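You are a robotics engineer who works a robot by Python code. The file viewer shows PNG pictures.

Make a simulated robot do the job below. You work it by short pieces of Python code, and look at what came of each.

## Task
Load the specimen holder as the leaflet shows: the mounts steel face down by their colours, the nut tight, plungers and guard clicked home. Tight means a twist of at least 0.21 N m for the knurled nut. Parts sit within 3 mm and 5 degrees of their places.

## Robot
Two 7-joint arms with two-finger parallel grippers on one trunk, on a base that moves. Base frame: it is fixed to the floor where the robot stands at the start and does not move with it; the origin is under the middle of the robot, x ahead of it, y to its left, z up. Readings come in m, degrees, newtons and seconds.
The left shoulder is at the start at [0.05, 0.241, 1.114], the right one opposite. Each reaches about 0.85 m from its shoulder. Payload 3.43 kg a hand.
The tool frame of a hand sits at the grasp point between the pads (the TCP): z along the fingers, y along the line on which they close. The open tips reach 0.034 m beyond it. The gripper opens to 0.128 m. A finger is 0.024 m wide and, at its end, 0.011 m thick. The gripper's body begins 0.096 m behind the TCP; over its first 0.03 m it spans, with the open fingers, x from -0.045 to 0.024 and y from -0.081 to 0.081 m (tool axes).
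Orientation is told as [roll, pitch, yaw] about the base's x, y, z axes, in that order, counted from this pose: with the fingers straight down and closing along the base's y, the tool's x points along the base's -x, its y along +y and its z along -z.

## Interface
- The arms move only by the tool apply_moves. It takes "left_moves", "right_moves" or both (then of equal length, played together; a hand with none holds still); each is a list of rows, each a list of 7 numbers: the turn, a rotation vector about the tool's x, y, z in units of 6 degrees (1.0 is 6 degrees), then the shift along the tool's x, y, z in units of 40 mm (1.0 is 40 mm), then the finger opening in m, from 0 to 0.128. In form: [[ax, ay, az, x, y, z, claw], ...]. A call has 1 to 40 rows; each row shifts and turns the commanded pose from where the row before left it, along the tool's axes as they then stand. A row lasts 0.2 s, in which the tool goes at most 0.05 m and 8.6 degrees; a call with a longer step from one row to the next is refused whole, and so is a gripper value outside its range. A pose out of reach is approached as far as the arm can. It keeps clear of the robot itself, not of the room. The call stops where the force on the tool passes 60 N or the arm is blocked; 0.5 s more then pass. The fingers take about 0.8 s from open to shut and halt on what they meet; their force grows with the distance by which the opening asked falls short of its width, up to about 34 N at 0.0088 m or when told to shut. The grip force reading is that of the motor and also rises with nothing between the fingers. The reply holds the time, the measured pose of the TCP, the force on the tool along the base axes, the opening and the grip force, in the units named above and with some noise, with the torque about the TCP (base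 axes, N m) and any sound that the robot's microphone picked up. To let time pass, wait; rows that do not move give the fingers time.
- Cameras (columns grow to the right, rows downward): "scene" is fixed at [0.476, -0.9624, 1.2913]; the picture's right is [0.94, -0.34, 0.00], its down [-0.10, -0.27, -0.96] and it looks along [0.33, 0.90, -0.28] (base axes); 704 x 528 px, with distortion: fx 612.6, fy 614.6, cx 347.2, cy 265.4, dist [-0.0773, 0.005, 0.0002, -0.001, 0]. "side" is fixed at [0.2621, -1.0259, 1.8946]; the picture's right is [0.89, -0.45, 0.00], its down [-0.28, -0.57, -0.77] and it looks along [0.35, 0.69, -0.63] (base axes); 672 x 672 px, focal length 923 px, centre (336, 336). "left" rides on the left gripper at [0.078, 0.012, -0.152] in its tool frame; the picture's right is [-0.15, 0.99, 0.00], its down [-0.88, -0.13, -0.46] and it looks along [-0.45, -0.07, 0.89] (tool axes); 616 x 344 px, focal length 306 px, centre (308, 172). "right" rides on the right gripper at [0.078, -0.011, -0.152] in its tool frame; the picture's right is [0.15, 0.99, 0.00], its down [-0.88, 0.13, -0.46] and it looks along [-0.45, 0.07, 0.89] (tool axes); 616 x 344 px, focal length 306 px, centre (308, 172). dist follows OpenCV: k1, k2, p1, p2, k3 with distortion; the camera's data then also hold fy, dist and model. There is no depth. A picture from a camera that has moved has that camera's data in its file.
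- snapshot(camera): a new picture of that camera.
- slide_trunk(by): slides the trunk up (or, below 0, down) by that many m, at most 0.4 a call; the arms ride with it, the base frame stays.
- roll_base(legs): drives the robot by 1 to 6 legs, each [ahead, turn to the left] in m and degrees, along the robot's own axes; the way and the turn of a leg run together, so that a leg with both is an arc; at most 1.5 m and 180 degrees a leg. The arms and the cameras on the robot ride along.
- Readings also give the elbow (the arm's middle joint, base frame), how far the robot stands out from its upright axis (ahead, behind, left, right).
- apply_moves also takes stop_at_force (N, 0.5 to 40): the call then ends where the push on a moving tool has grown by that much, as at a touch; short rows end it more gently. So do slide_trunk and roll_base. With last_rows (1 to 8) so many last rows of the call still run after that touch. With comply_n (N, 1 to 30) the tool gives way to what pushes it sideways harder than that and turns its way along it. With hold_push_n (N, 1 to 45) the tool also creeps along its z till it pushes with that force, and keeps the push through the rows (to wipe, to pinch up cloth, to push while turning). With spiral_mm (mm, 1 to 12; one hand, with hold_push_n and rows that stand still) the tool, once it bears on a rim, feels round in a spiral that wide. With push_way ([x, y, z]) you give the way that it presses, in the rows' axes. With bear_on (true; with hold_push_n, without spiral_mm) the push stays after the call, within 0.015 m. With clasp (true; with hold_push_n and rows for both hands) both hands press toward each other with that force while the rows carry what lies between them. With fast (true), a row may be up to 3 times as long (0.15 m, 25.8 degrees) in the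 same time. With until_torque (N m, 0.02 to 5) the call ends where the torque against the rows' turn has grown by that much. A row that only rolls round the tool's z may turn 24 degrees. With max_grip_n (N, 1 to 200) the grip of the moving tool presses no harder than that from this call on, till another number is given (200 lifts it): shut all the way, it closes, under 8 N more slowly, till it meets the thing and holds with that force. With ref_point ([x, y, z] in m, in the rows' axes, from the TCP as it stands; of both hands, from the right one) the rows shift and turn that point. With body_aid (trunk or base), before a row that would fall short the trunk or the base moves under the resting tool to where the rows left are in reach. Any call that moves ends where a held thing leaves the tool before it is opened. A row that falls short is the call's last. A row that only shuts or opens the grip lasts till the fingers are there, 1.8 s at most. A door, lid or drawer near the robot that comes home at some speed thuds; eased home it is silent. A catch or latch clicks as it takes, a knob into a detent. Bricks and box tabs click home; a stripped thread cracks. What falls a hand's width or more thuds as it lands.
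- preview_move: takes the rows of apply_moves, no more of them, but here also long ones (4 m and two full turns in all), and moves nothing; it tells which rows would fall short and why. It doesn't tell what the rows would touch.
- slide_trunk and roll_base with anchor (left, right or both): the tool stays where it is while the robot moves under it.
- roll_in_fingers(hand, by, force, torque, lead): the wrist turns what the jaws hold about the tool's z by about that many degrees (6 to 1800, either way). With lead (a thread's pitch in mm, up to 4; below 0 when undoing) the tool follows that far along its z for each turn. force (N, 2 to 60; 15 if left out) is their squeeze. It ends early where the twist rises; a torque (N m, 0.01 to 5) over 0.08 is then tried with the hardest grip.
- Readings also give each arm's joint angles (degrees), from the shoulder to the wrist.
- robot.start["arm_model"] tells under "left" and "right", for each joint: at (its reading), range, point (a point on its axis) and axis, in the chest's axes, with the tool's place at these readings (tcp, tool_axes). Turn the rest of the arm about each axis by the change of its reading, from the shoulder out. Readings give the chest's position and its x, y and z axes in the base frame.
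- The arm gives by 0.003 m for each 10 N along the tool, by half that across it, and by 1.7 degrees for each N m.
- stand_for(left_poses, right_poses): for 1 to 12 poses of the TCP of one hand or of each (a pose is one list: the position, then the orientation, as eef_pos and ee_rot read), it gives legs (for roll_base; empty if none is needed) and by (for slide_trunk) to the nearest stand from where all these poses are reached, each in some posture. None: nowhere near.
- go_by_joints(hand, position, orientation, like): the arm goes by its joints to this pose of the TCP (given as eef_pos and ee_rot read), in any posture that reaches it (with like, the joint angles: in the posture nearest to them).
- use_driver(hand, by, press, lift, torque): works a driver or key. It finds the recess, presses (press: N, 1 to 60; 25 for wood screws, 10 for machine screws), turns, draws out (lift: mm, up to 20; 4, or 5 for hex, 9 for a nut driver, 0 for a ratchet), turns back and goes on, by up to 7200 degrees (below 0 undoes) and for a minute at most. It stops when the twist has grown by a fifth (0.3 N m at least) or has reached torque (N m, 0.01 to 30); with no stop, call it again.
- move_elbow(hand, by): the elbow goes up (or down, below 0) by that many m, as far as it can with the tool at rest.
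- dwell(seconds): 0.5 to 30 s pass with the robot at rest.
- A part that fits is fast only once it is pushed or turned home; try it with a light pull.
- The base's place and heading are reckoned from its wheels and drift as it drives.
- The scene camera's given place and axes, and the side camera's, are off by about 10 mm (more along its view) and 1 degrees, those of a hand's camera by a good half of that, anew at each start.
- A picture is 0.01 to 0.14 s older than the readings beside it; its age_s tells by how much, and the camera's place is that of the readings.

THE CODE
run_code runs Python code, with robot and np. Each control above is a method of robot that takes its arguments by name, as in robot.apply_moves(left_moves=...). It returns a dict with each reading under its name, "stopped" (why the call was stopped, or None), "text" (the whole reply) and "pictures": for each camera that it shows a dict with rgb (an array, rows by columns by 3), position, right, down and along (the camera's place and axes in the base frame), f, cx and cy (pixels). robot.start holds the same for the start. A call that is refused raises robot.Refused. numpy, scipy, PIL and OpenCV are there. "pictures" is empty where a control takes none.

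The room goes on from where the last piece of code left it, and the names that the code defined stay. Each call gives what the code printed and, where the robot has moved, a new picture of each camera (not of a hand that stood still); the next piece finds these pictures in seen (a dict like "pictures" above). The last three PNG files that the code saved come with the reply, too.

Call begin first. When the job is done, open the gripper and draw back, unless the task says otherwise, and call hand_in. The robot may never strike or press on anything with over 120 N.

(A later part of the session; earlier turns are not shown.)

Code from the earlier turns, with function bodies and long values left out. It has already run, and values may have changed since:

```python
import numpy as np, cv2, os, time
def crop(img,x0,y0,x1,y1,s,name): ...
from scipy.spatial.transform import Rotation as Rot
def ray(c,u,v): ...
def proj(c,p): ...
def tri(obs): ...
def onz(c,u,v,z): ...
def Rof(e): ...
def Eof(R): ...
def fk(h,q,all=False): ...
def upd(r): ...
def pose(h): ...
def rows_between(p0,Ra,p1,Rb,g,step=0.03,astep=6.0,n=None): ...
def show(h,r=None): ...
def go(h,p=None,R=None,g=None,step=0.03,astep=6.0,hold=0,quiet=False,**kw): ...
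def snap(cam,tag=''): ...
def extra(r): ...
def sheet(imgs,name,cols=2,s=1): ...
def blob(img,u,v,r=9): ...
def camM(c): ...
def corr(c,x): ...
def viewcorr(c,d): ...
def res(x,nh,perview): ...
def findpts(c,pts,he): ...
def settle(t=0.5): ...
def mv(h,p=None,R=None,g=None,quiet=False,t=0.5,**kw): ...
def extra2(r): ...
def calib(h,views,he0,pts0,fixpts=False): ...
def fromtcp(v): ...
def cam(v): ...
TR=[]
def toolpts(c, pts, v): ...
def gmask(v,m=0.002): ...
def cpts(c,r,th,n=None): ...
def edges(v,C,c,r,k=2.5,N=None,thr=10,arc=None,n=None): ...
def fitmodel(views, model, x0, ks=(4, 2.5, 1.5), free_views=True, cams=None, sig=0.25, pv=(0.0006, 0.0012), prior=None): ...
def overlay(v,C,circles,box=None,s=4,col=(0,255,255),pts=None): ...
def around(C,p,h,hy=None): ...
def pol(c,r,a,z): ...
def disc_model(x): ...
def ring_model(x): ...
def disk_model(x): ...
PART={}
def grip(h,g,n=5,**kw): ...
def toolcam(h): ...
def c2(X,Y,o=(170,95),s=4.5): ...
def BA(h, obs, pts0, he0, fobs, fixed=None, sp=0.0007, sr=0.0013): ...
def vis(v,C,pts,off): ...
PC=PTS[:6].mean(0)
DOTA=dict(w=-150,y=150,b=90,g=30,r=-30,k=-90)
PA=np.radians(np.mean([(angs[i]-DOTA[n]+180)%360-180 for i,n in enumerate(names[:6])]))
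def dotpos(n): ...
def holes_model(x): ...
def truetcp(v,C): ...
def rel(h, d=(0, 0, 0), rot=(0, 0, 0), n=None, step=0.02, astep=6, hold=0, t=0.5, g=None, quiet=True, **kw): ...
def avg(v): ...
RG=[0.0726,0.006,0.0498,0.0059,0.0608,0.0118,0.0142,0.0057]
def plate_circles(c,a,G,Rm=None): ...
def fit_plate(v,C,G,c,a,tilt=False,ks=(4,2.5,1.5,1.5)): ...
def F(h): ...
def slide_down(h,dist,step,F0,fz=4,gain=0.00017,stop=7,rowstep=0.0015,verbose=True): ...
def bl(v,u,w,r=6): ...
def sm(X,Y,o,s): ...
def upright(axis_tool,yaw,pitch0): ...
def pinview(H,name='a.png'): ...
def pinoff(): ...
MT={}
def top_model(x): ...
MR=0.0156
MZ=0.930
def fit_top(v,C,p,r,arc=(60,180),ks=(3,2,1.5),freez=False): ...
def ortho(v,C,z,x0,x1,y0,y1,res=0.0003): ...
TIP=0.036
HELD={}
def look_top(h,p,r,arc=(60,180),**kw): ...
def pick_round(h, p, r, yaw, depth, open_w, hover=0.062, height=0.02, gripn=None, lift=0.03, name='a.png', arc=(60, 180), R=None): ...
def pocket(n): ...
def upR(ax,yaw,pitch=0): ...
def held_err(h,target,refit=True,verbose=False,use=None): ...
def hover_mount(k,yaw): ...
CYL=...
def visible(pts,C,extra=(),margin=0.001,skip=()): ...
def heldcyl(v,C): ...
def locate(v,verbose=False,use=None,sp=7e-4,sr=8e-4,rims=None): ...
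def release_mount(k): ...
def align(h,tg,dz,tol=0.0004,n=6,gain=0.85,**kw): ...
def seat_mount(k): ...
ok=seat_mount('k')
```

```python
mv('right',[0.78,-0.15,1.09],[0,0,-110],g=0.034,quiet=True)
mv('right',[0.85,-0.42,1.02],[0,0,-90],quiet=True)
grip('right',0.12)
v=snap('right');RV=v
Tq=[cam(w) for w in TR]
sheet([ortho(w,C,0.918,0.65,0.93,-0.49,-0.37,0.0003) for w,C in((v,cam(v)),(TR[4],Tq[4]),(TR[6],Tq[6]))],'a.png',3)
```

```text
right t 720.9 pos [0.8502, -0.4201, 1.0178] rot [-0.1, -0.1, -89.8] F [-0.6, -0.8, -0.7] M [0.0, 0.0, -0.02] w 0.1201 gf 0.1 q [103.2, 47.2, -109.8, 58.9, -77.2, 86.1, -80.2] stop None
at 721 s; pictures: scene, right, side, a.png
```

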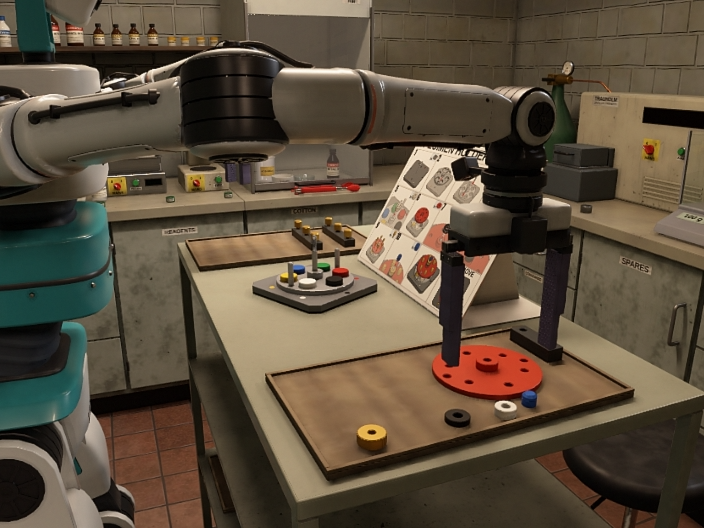

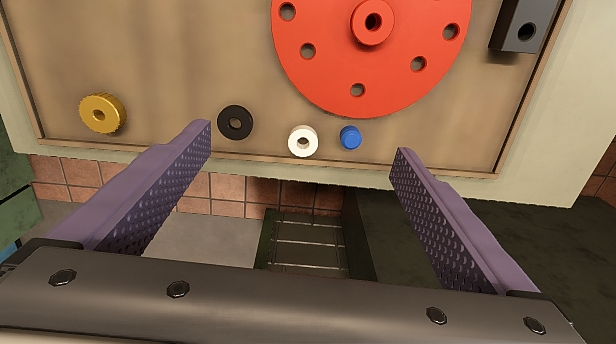

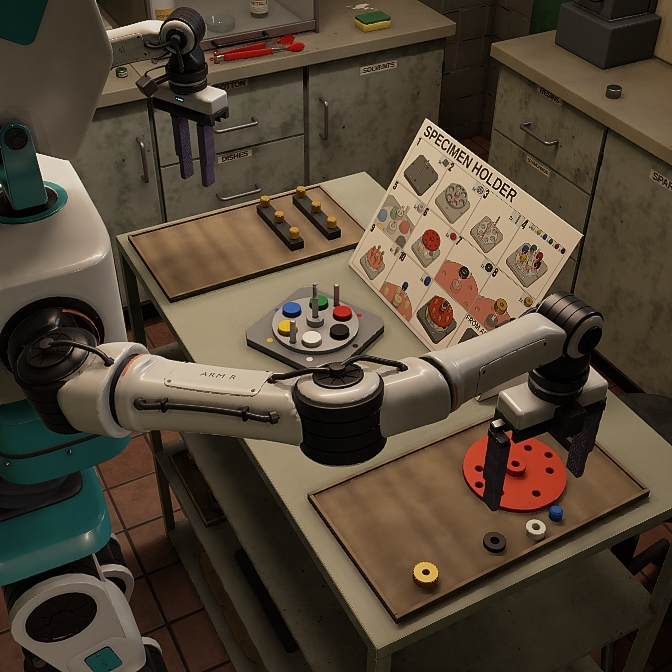

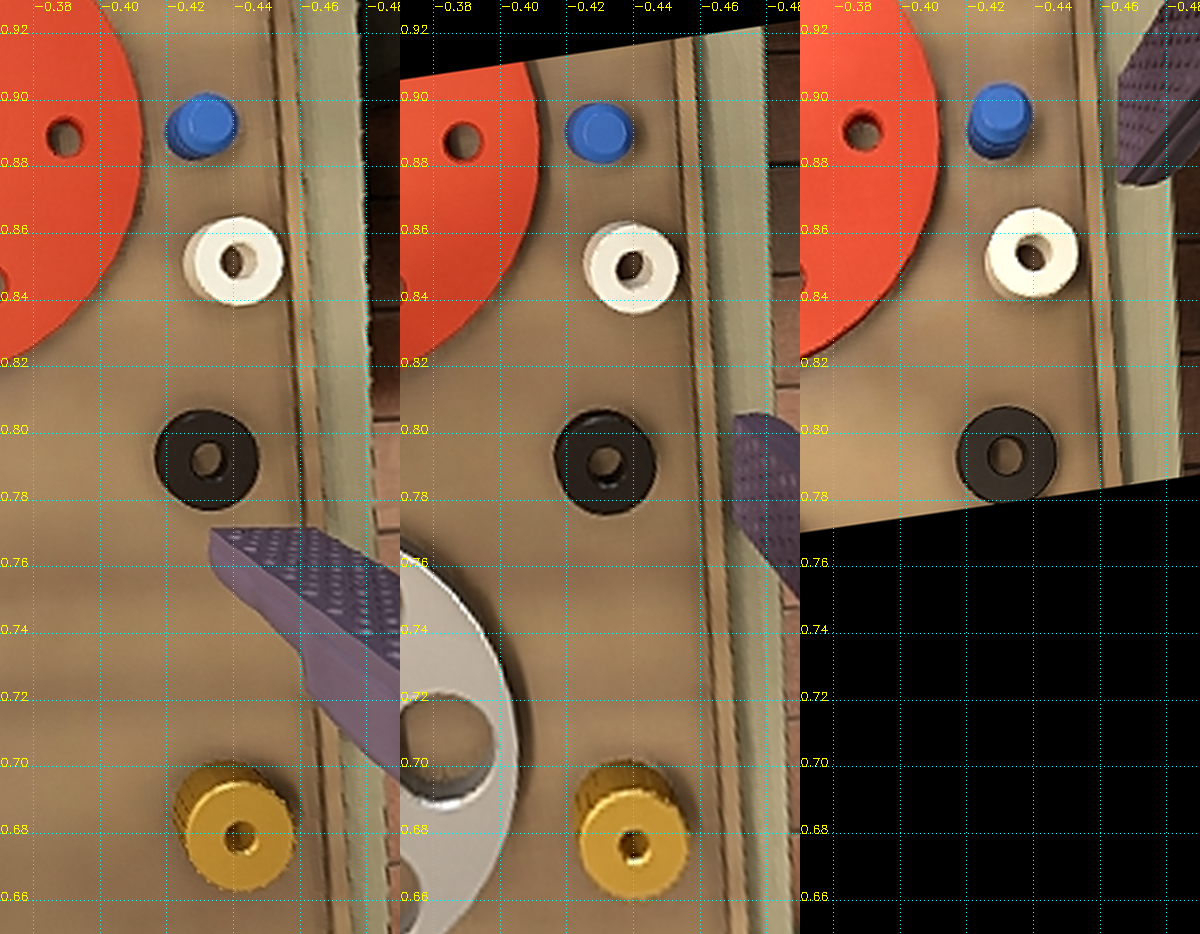

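```python
def cyl_model(x): return [(x[:3],x[3],(75,180)),((x[0],x[1],x[4]),x[3],(0,60))]
ims=[]
vw={'spacer':[RV,TR[4],TR[5],TR[6],TR[1]],'nut':[RV,TR[1],TR[2],TR[3],TR[4]],'wash':[RV,TR[1],TR[2],TR[4],TR[5],TR[6]],'guard':[RV,TR[4],TR[5],TR[6],TR[7]]}
for k,z,r in(('spacer',0.922,0.013),('nut',0.925,0.016),('wash',0.918,0.015),('guard',0.927,0.009)):
    x,C,info=fitmodel(vw[k],cyl_model,[PART[k][0],PART[k][1],z,r,0.911],ks=(3,2,1.5));print(k,x,info['med']);PART[k]=x
    ims+=[overlay(w,C[i],cyl_model(x),around(C[i],x[:3],28),5) for i,w in enumerate(vw[k][:5])]
sheet(ims,'a.png',5)
```

```text
spacer [ 0.8512 -0.4391  0.9222  0.0129  0.9119] 0.103
nut [ 0.6823 -0.4388  0.9235  0.0157  0.9112] 0.172
wash [ 0.7915 -0.4321  0.9179  0.0149  0.9121] 0.093
guard [ 0.8908 -0.4279  0.9284  0.0088  0.9169] 0.101
at 721 s; pictures: a.png
```

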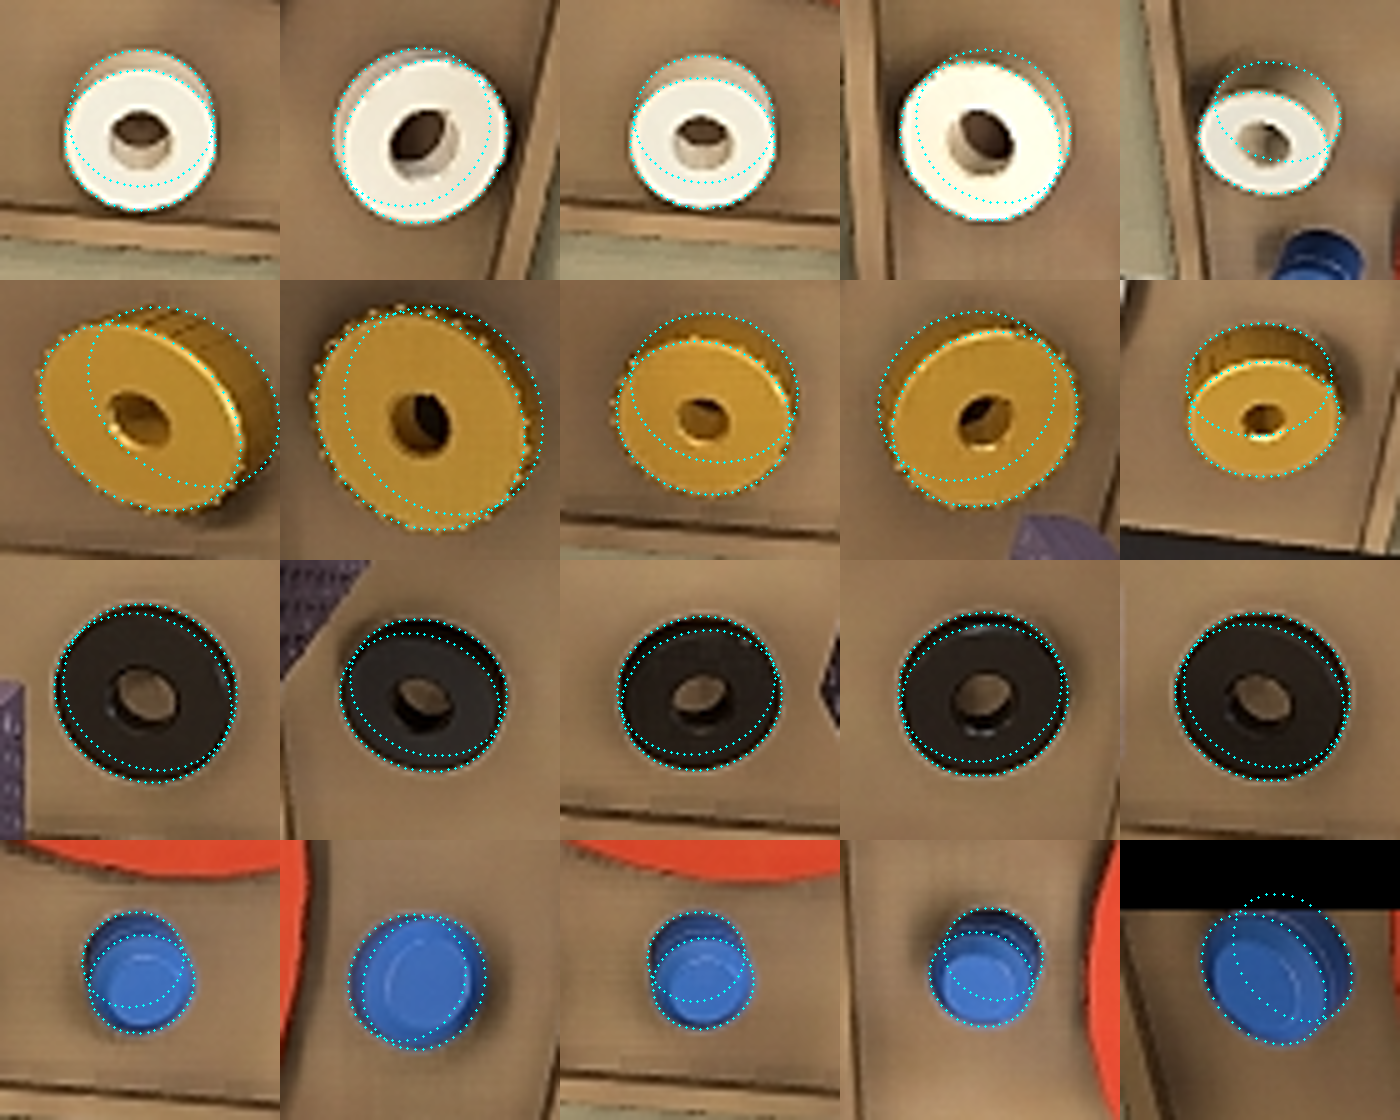

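```python
def pick_round(h,p,r,yaw,depth,open_w,hover=0.062,height=0.02,gripn=None,lift=0.03,name='a.png',arc=(60,180),R=None,near=0.008,tol=0.0008,tip=None):
    p=np.array(p,float);R=Rof([0,0,yaw]) if R is None else R;ims=[];tip=TIP if tip is None else tip
    gp=R@np.array([0,0,tip-depth])  # wanted top centre relative to the TCP
    mv(h,p-gp*[1,1,0]+[0,0,hover],R,g=open_w,step=0.02,quiet=True)
    v,C,x,tp,tR,info=look_top(h,p,r,arc);e=x-gp-tp;print('hover',x,info['med'],np.round(e*1000,1));ims.append(overlay(v,C,[(x,r,None)],around(C,x,45),4))
    assert np.linalg.norm(x-p)<0.004 and info['n']>8
    for i in range(4):
        dR=np.degrees(Rot.from_matrix(R@tR.T).as_rotvec())*(i==0)
        rel(h,[e[0],e[1],e[2]+depth+near+0.003],rot=dR,step=0.008,t=0);rel(h,[0,0,-0.003],step=0.0015)
        v,C,x,tp,tR,info=look_top(h,x,r,arc);e=x-gp-tp;print('near',x,info['med'],np.round(e*1000,1))
        if np.linalg.norm(e[:2])<tol: break
    rr=rel(h,[0.5*e[0],0.5*e[1],e[2]],step=0.002,stop_at_force=3.5)
    if rr['stopped']: show(h);return None
    v,C,x,tp,tR,info=look_top(h,x,r,arc);e=x-gp-tp;print('down',x,info['med'],np.round(e*1000,1));ims.append(overlay(v,C,[(x,r,None)],around(C,x,45),4))
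    grip(h,0.0,n=6,**({'max_grip_n':gripn} if gripn else {}))
    v,C,x,tp,tR,info=look_top(h,x,r,arc);o=tR.T@(x-tp);print('gripped',x,info['med'],np.round(o*1000,1))
    ax=tR.T@np.array([0,0,-1.])
    rel(h,[0,0,lift],step=0.004,quiet=False,stop_at_force=8)
    v=snap(h);C=cam(v);tp,tR=truetcp(v,C);x,info=fit_top(v,C,tp+tR@o,r,arc=arc);o2=tR.T@(x-tp);print('lifted',info['med'],np.round(o2*1000,1))
    ims.append(overlay(v,C,[(x,r,None),(x-[0,0,height],r,None)],around(C,x,45),4));sheet(ims,name,3)
    HELD[h]=dict(o=o2,ax=ax,r=r,height=height);return HELD[h]
pick_round('right',PART['spacer'][:3],0.0129,-87.3,0.008,0.0325,height=0.0115,near=0.013,arc=None,lift=0.04)
```

```text
hover [ 0.851  -0.4398  0.9222] 0.197 [  1.1   0.4 -36.2]
near [ 0.85   -0.4392  0.9222] 0.149 [ -0.7  -0.9 -22.5]
near [ 0.8504 -0.4394  0.9222] 0.13 [ -0.    1.2 -18.7]
near [ 0.8502 -0.4389  0.9222] 0.113 [ -0.4  -0.  -21.2]
down [ 0.8506 -0.4396  0.9222] 0.161 [-0.4 -0.7 -0.7]
right t 734.4 pos [0.8513, -0.439, 0.951] rot [0.0, 0.1, -87.1] F [-0.9, 0.3, 0.5] M [0.01, 0.02, -0.01] w 0.0247 gf 33.3 q [94.5, 47.0, -109.5, 54.7, -78.0, 78.7, -86.7] stop None
gripped [ 0.8509 -0.4396  0.9222] 0.103 [-0.8 -0.1 28.7]
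right t 737.6 pos [0.8513, -0.4383, 0.9896] rot [0.0, 0.1, -87.1] F [-0.7, 0.1, 0.3] M [-0.01, -0.04, 0.02] w 0.0247 gf 33.8 q [98.6, 47.6, -108.6, 55.8, -78.3, 83.2, -86.1] stop None
lifted 0.126 [-0.7  0.  28.7]
at 738 s; pictures: scene, right, side, a.png
```

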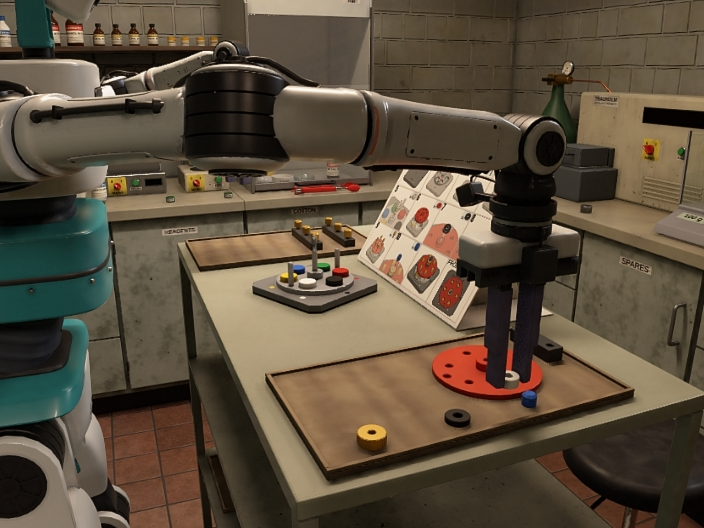

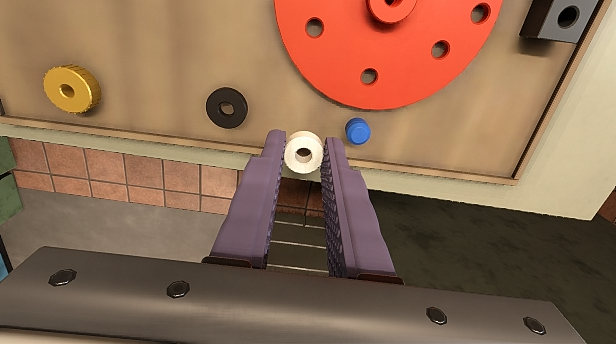

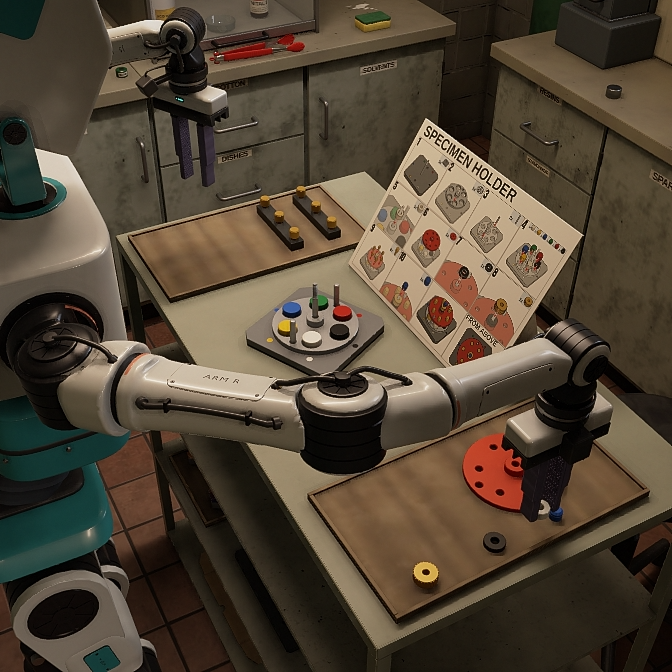

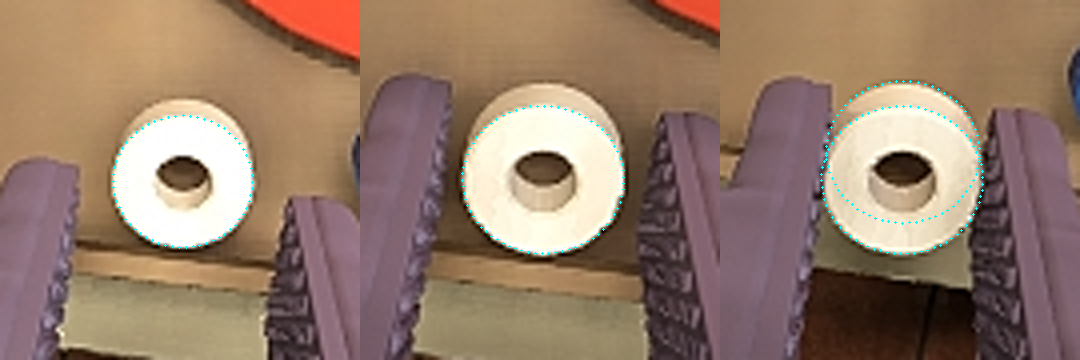

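```python
PT=PC+[0,0,0.090]
def hover_ring(h,yaw,tg=None,dz=0.004,name='a.png',tol=0.0004):
    Hd=HELD[h];R=upR(Hd['ax'],yaw);tg=PT if tg is None else tg;ob=Hd['o']+Hd['ax']*Hd['height'];p=tg-R@ob
    cur=pose(h)[0];zt=PT[2]+0.03+0.04
    mv(h,[cur[0]-0.03,cur[1]+0.03,zt],None,quiet=True,step=0.02)
    mv(h,[p[0],p[1],zt],R,quiet=True,astep=7)
    mv(h,p+[0,0,0.015],R,step=0.008,quiet=True)
    v,C,e,top,bot,tR=held_err(h,tg)
    dR=np.degrees(Rot.from_matrix(R@tR.T).as_rotvec());de=np.cross(np.radians(dR),tR@ob)
    rel(h,e+[0,0,dz+0.002]-de,rot=dR,step=0.003,stop_at_force=4)
    align(h,tg,dz,tol=tol)
    v,C,e,top,bot,tR=held_err(h,tg,verbose=True);show(h)
    cs=[(top,Hd['r'],None),(bot,Hd['r'],None),(tg,0.004,None)]
    s=snap('scene');Cs=cam(s)
    sheet([overlay(v,C,cs,(200,0,410,210),4,pts=[dotpos(n) for n in DOTA]),overlay(s,Cs,cs,around(Cs,bot,20,30),14)],name,2)
    return e
e=hover_ring('right',-62)
```

```text
dots 6 target-bottom mm [  1.19  -1.34 -15.14] refit shift [-0.12 -0.03 -0.  ] axis [-0.0028 -0.0021 -1.    ]
dots 6 target-bottom mm [ 0.36 -0.04 -5.07] refit shift [-0.19  0.08  0.  ] axis [ 0.0066 -0.0052 -1.    ]
  locate [('w', 15), ('y', 21), ('b', 22), ('g', 21), ('r', 13), ('k', 12)] shift [-0.26  0.16  0.89] med 0.15
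dots 6 target-bottom mm [ 0.36 -0.04 -5.07] refit shift [-0.19  0.08  0.  ] axis [ 0.0066 -0.0052 -1.    ]
right t 747.4 pos [0.7673, 0.075, 1.0542] rot [0.2, -0.4, -62.0] F [0.4, 0.3, -0.7] M [0.01, -0.04, 0.0] w 0.0247 gf 34.3 q [104.9, -4.9, -99.9, 62.9, -72.1, 87.3, -51.8] stop None
at 747 s; pictures: scene, right, side, a.png
```

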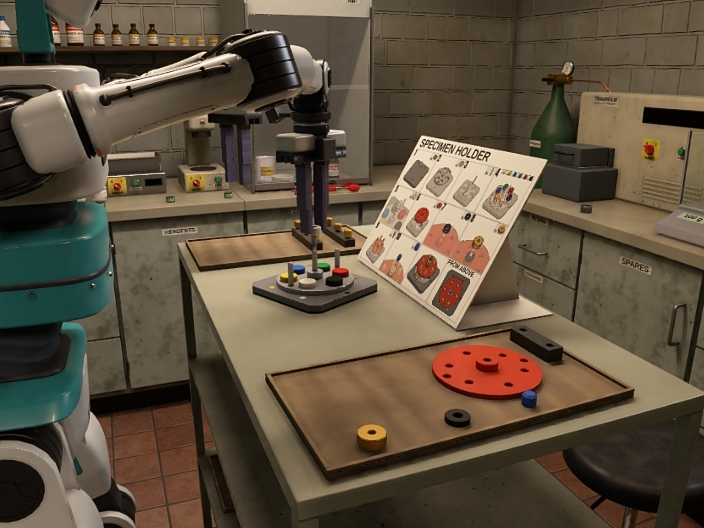

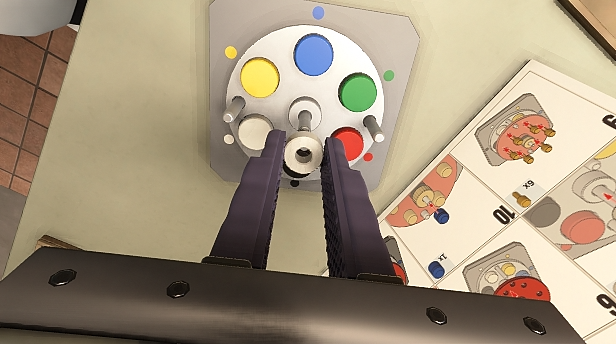

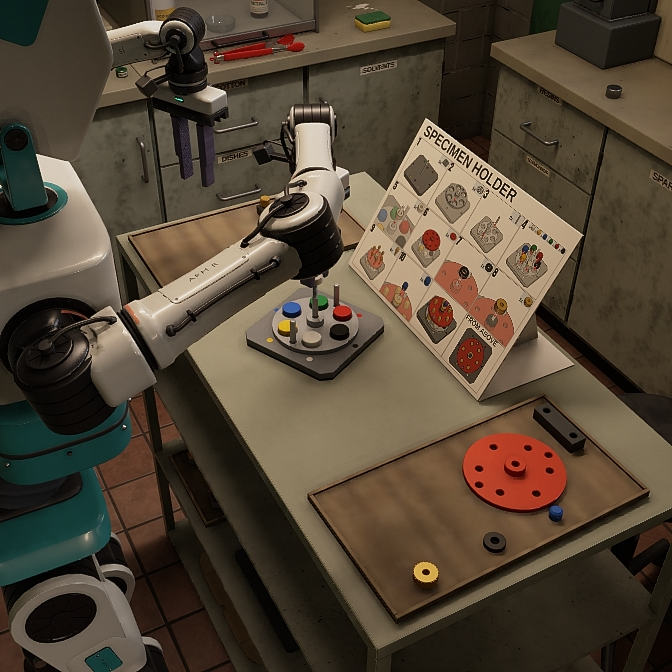

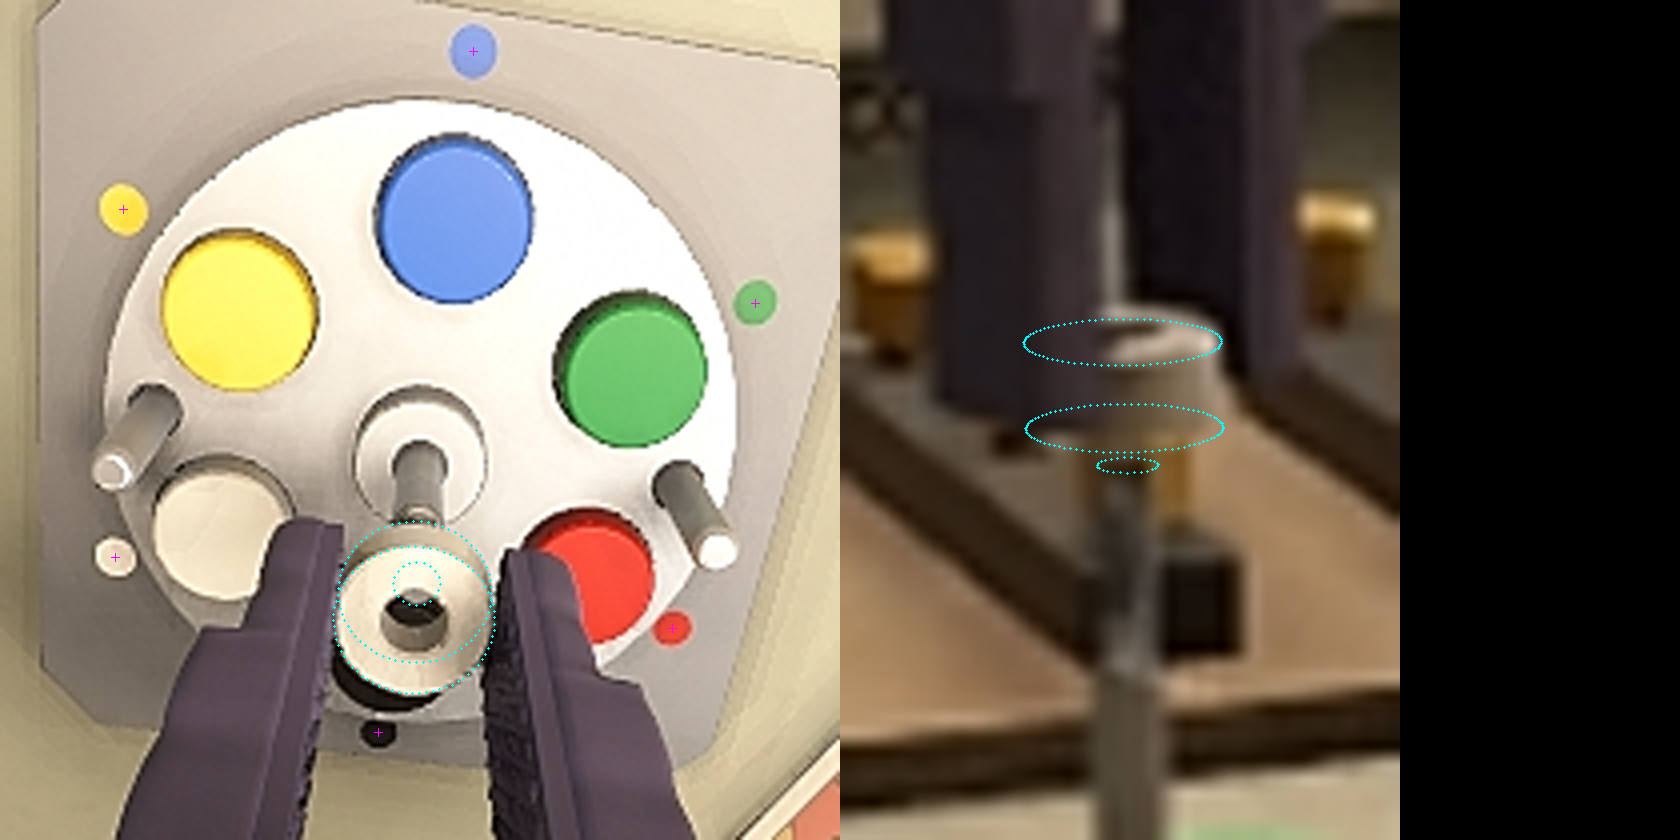

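```python
Z0=np.array([0,0,-0.2])
b=slide_down('right',0.028,0.004,Z0,fz=3.5,stop=7,rowstep=0.0013)
v,C,e,top,bot,tR=held_err('right',PT)
if not b:
    rel('right',[e[0]*0.8,e[1]*0.8,-0.001])
    b=slide_down('right',0.048,0.003,Z0,fz=4,stop=7,rowstep=0.001)
    v,C,e,top,bot,tR=held_err('right',PT);print(bot)
```

```text
0.004 [0.7677, 0.0747, 1.0515] [ 0.6 -0.4 -0.1] [0.01, 0.01, -0.02] 0.0247
0.008 [0.7696, 0.0751, 1.0459] [0.3 0.5 0.1] [-0.05, 0.02, -0.01] 0.0247
0.012 [0.767, 0.0757, 1.0425] [0.6 0.4 0.4] [-0.01, 0.01, -0.01] 0.0247
0.016 [0.7676, 0.0756, 1.0375] [-0.6 -0.4 -0.3] [0.0, -0.01, 0.02] 0.0247
0.02 [0.767, 0.0749, 1.0342] [-0.7 -0.4 -0.5] [0.02, -0.01, -0.01] 0.0247
0.024 [0.769, 0.0749, 1.0305] [-0.6 -0.6  0. ] [0.01, -0.03, 0.04] 0.0247
0.028 [0.7686, 0.0755, 1.0261] [0.5 0.3 0.3] [-0.02, 0.02, -0.01] 0.0247
dots 6 target-bottom mm [-0.74 -0.57 22.97] refit shift [-0.22 -0.03  0.  ] axis [ 0.0069 -0.0043 -1.    ]
0.003 [0.7678, 0.0747, 1.023] [-0.1  0.   0.5] [-0.03, 0.0, -0.01] 0.0247
0.006 [0.7677, 0.0753, 1.0192] [ 0.1  0.4 -0.1] [0.02, -0.03, -0.01] 0.0247
0.009 [0.7675, 0.0742, 1.0163] [ 0.3 -0.6  0.6] [-0.01, -0.04, -0.01] 0.0247
0.012 [0.7673, 0.075, 1.0131] [-0.3  0.2  0.4] [0.0, -0.01, 0.0] 0.0247
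0.015 [0.7675, 0.0744, 1.0112] [-0.4  0.3  0.4] [-0.01, -0.02, 0.01] 0.0247
0.018 [0.7674, 0.0755, 1.0071] [ 0.  -0.1 -0.1] [-0.03, 0.0, -0.01] 0.0247
0.021 [0.7671, 0.0753, 1.0054] [ 0.1 -0.4  0. ] [0.0, -0.01, -0.01] 0.0247
0.024 [0.7681, 0.0751, 1.0013] [-0.1  0.1 -0.2] [-0.01, 0.02, 0.02] 0.0247
0.027 [0.7668, 0.0737, 0.9984] [-0.2 -0.2  0.1] [0.01, 0.02, -0.03] 0.0247
0.03 [0.7673, 0.0749, 0.9968] [ 0.5 -0.8 -0.5] [0.02, -0.02, 0.01] 0.0247
0.033 [0.7675, 0.0741, 0.9937] [ 0.7  0.1 -0.1] [0.0, -0.03, 0.02] 0.0247
0.036 [0.7683, 0.0748, 0.9901] [0.1 0.4 1. ] [0.0, 0.0, 0.0] 0.0247
0.039 [0.7679, 0.0742, 0.9878] [-1.  0.  0.] [-0.01, -0.02, 0.01] 0.0247
0.042 [0.7672, 0.0742, 0.9848] [-0.1 -0.1  0.9] [0.0, -0.02, 0.03] 0.0247
0.045 [0.7676, 0.0751, 0.9826] [0.3 0.4 1.6] [-0.02, 0.01, 0.03] 0.0247
0.048 [0.7676, 0.0751, 0.9825] [-0.2 -0.7  8.3] [-0.03, 0.11, -0.01] 0.0247
dots 6 target-bottom mm [-0.12 -0.   66.59] refit shift [ 0.64 -0.86 -0.01] axis [ 0.0056 -0.0033 -1.    ]
[0.7678 0.0742 0.9431]
at 789 s; pictures: scene, right, side
```

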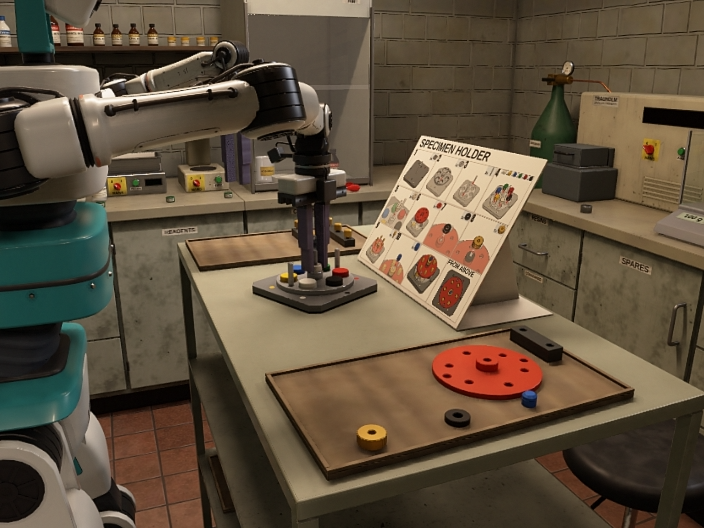

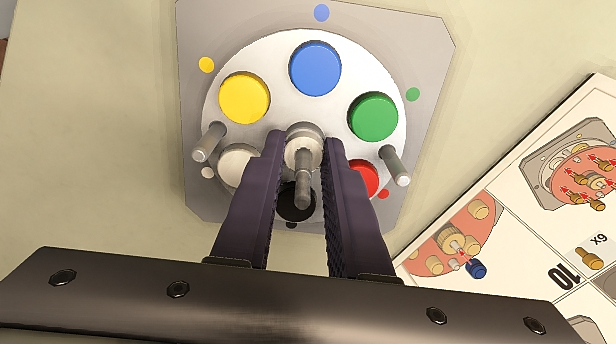

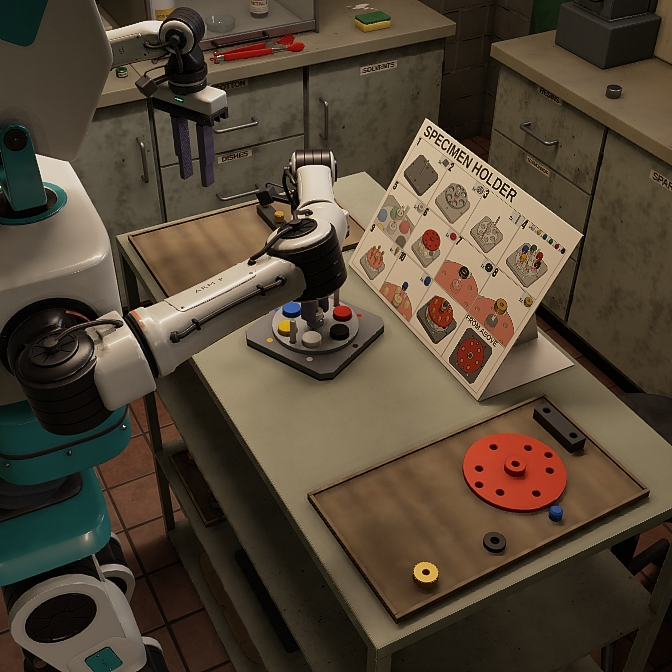

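```python
rel('right',[0,0,0.0015]);grip('right',0.04);HELD.pop('right')
CYL['spacer']=(PC[:2],0.013,0.944,0.956)
rel('right',[0,0,0.095],step=0.015)
v=snap('right');C,n=locate(v);x,info=fit_top(v,C,PC+[0,0,0.0355],0.0129,freez=False,arc=None);print('spacer',(x-PC)*1000)
im=overlay(v,C,[(x,0.0129,None)],around(C,x,50),5)
mv('right',[0.82,-0.25,1.07],[0,0,-87.8],g=0.05,quiet=True)
mv('right',[0.887,-0.339,0.985],[0,0,-87.8],step=0.015)
v=snap('right');C=cam(v);x,cs,info=fit_plate(v,C,RG,[0.887,-0.339,0.919],np.radians(2.2));tp,tR=truetcp(v,C)
print(x,np.degrees(x[3]),info['med'],'plate - tcp',(x[:3]-tp)*1000)
sheet([im,overlay(v,C,cs,(190,10,420,230),3.5)],'a.png',2)
```

```text
right t 792.0 pos [0.7688, 0.0744, 0.983] rot [0.1, -0.3, -61.9] F [-0.2, 0.2, 0.6] M [-0.02, 0.02, 0.01] w 0.0393 gf 0.0 q [98.2, -5.0, -103.8, 64.2, -76.5, 80.8, -50.7] stop None
spacer [ 0.4551  0.0684 35.5   ]
right t 800.4 pos [0.888, -0.3385, 0.9845] rot [0.1, -0.3, -87.8] F [-0.2, -0.7, -0.2] M [-0.05, 0.01, -0.01] w 0.0495 gf 0.0 q [96.4, 34.9, -105.6, 51.5, -78.7, 84.0, -76.6] stop None
[ 0.8862 -0.3389  0.919   0.0373] 2.1379854322942378 0.342 plate - tcp [ -1.7777  -0.2453 -65.3175]
at 800 s; pictures: scene, right, side, a.png
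```

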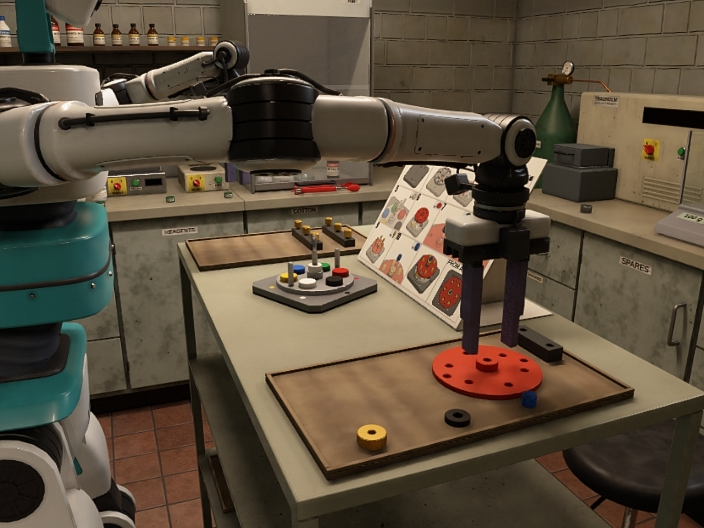

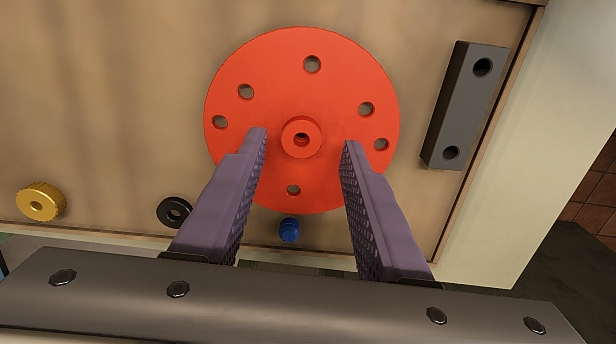

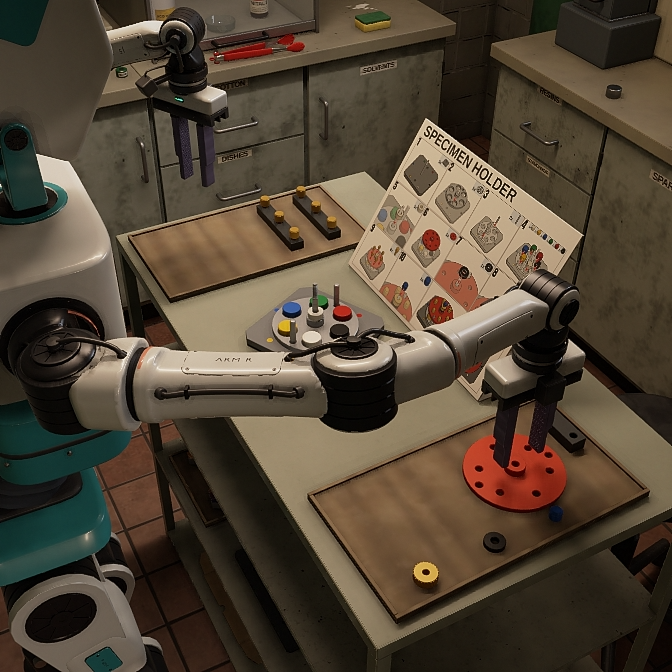

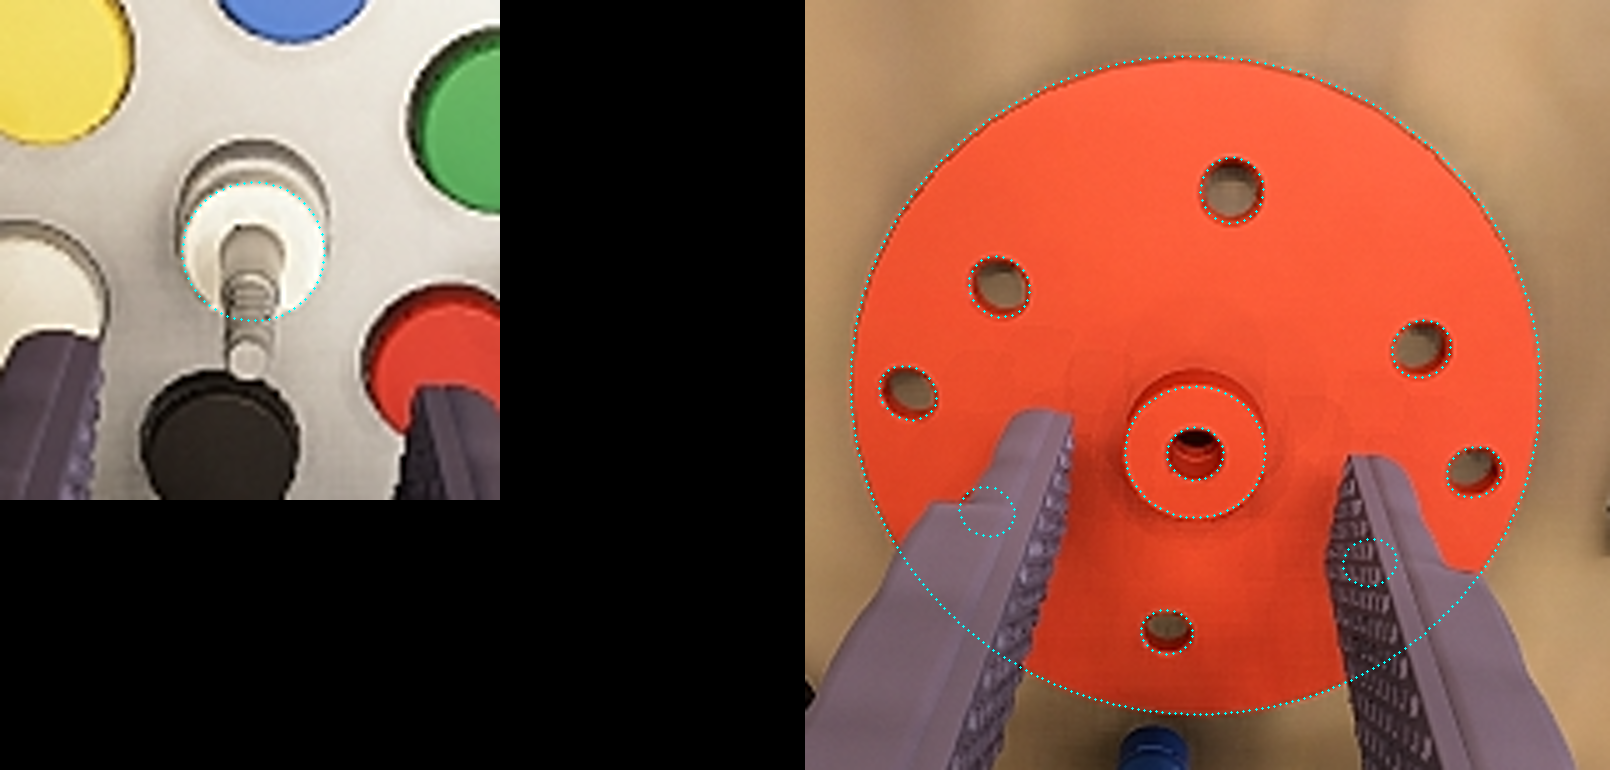

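```python
e=x[:3]-tp
rel('right',[e[0],e[1],-0.02],rot=(-0.1,0.3,0),step=0.008,stop_at_force=4)
v=snap('right');C=cam(v);x,cs,info=fit_plate(v,C,RG,x[:3],x[3]);tp,tR=truetcp(v,C);e=x[:3]-tp;print(e*1000,Eof(tR))
rel('right',[e[0]*0.7,e[1]*0.7,-0.013],step=0.001,stop_at_force=3,quiet=False)
rel('right',[0,0,0.0012])
v=snap('right');C=cam(v);x,cs,info=fit_plate(v,C,RG,x[:3],x[3]);tp,tR=truetcp(v,C);e=x[:3]-tp;print(e*1000,Eof(tR))
grip('right',0.0,n=6)
AXR=pose('right')[1].T@np.array([0,0,-1.])
rel('right',[0,0,0.035],step=0.004,quiet=False)
v=snap('right');C=cam(v);tp,tR=truetcp(v,C);xh,cs,info=fit_plate(v,C,RG,tp+[0,0,e[2]],x[3],tilt=True)
print(xh,np.degrees(xh[3:]),info['med'],'plate in tool',tR.T@(xh[:3]-tp)*1000,Eof(tR))
sheet([overlay(v,C,cs,(150,0,460,260),4)],'a.png',1)
```

```text
[  0.2535   0.1737 -45.8626] [ -0.3603  -0.0704 -87.7913]
   >> stopped in row 14 (right hand): the force on the tool changed by as much as was asked; the commanded pose now lies on the row's line, as far along as the tool got
right t 806.1 pos [0.8856, -0.3388, 0.9551] rot [-0.3, -0.1, -87.8] F [0.1, -0.4, -0.4] M [-0.01, -0.01, 0.0] w 0.0495 gf 0.1 q [93.4, 34.9, -105.7, 51.2, -79.1, 81.5, -76.8] stop stopped in row 14 (right hand): the force on the tool changed by as much as was asked; the commanded pose now lies on the row's line, as far along as the tool got
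[  0.5404   0.4846 -37.6938] [ -0.3506  -0.0745 -87.7942]
right t 809.3 pos [0.8868, -0.3395, 0.9559] rot [-0.3, -0.1, -87.8] F [-0.7, 0.4, -0.4] M [-0.03, -0.04, 0.03] w 0.0292 gf 33.5 q [93.5, 34.9, -105.6, 51.3, -79.2, 81.6, -76.8] stop None
right t 812.1 pos [0.8864, -0.3388, 0.9893] rot [-0.4, -0.1, -87.8] F [0.0, -0.2, -3.3] M [-0.04, 0.01, -0.02] w 0.0292 gf 34.0 q [96.8, 35.2, -104.8, 51.8, -78.9, 85.4, -76.5] stop None
[ 0.8864 -0.338   0.9527  0.0326 -0.0034  0.0092] [ 1.8671 -0.1957  0.5274] 0.387 plate in tool [ 0.6253  0.3454 37.5399] [ -0.3942  -0.0588 -87.8407]
at 812 s; pictures: scene, right, side, a.png
```

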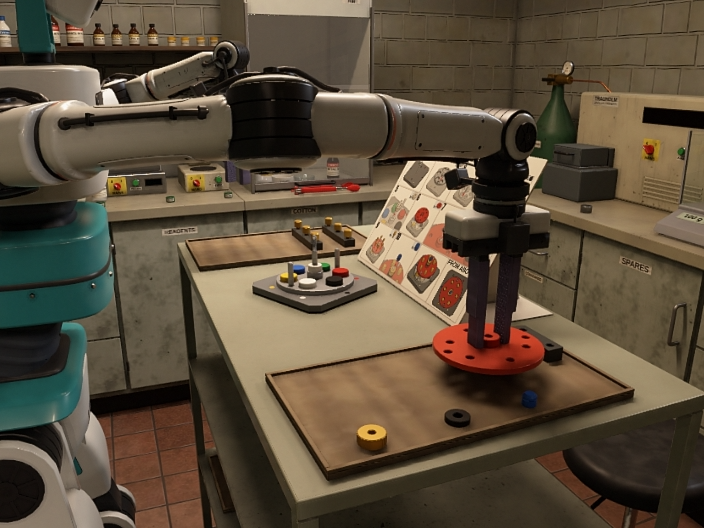

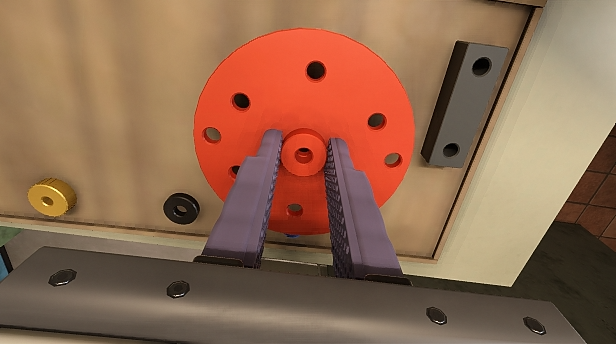

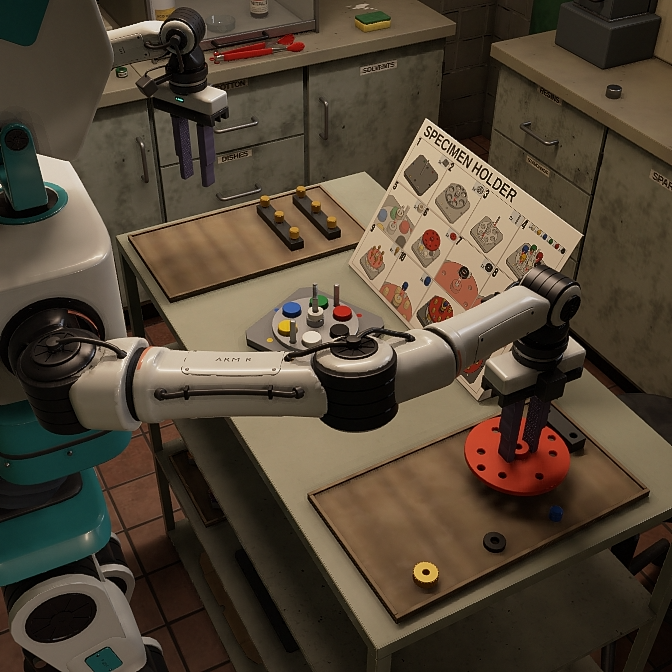

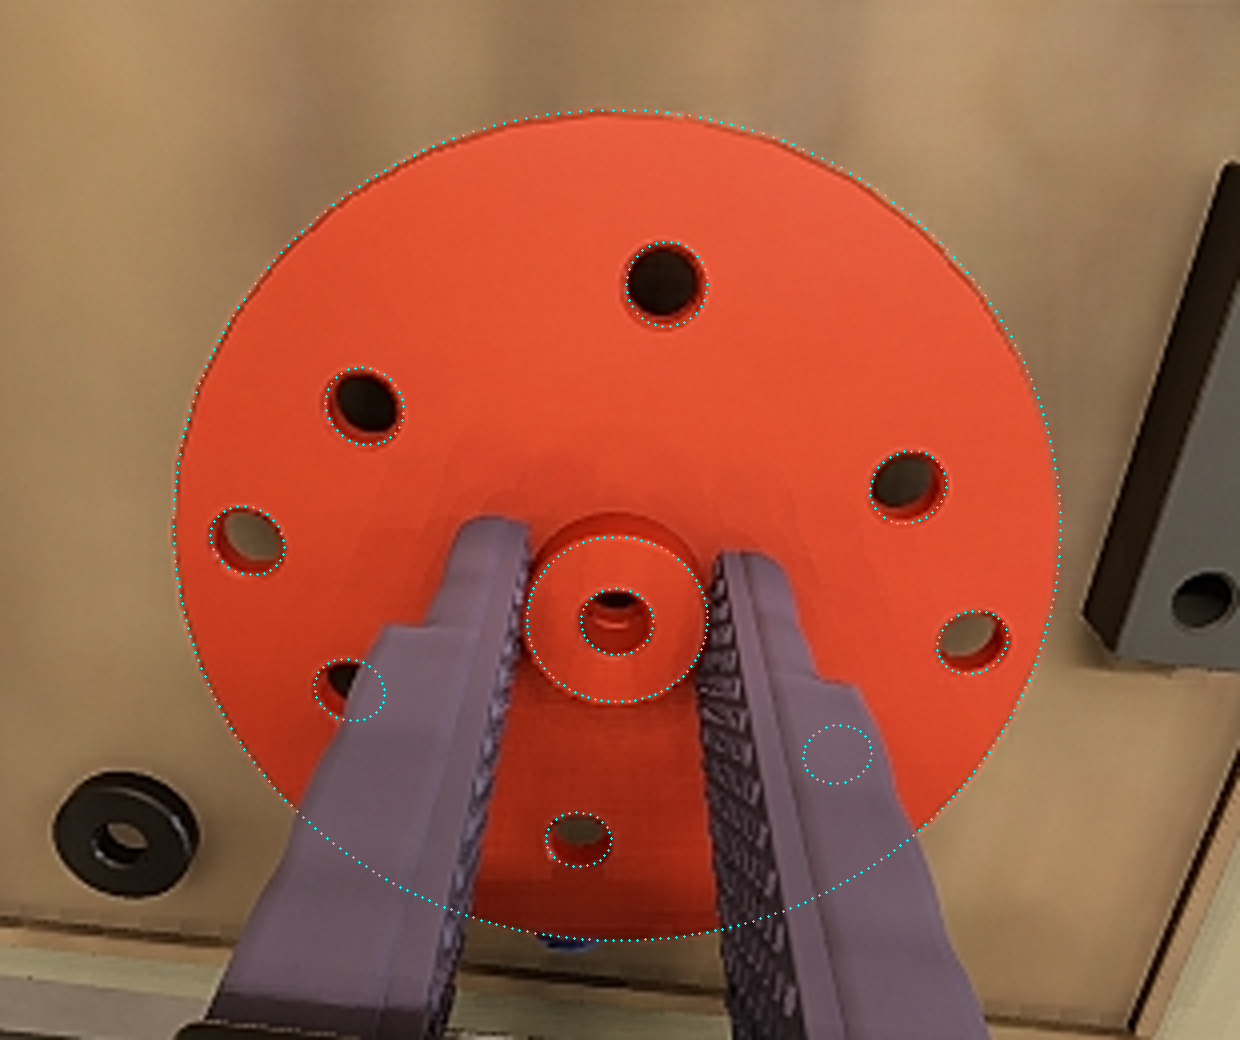

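```python
OFF=tR.T@(xh[:3]-tp);OFF[1]=0.0002
HELD['right']=dict(o=OFF,ax=AXR,r=0.0730,height=0.008)
Rt=upR(AXR,-61.2)
mv('right',[0.85,-0.33,1.08],None,step=0.015,quiet=True)
mv('right',[0.78,-0.22,1.08],None,step=0.018,quiet=True)
pt=np.r_[PC[:2]-(Rt@OFF)[:2],1.08]
mv('right',pt,Rt,step=0.018)
pt[2]=1.066
mv('right',pt,Rt,step=0.004)
def plate_err(verbose=True):
    v=snap('right');C,n=locate(v,verbose=verbose);tp,tR=truetcp(v,C);xh,cs,info=fit_plate(v,C,RG,tp+tR@OFF,PA,tilt=False,ks=(2.5,1.5))
    print('plate-PC mm',np.round((xh[:3]-PC)*1000,2),'angle',round(np.degrees(xh[3]),2),'by offset',np.round((tp+tR@OFF-PC)*1000,2),'axis',np.round(tR@AXR,4),info['med'])
    return v,C,xh,cs,tp+tR@OFF
v,C,xh,cs,pc=plate_err()
sheet([overlay(v,C,cs,(150,0,460,260),4,pts=[dotpos(n) for n in DOTA])],'a.png',1)
```

```text
right t 821.5 pos [0.7662, 0.0717, 1.0809] rot [-0.2, -0.3, -61.1] F [0.3, 0.6, -3.8] M [0.02, -0.02, -0.01] w 0.0292 gf 33.8 q [105.7, -4.6, -95.9, 61.6, -73.1, 91.7, -53.0] stop None
right t 823.2 pos [0.7677, 0.0745, 1.0651] rot [-0.5, 0.0, -61.1] F [0.3, 0.2, -3.9] M [0.03, 0.01, 0.02] w 0.0292 gf 34.2 q [104.2, -5.3, -96.5, 60.4, -73.6, 90.8, -53.7] stop None
  locate [('y', 7), ('b', 21)] shift [ 1.01 -0.03  0.08] med 0.14
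plate-PC mm [  1.03   0.3  108.36] angle 28.64 by offset [  0.77   0.73 108.49] axis [-0.0042 -0.0003 -1.    ] 0.438
at 823 s; pictures: scene, right, side, a.png
```

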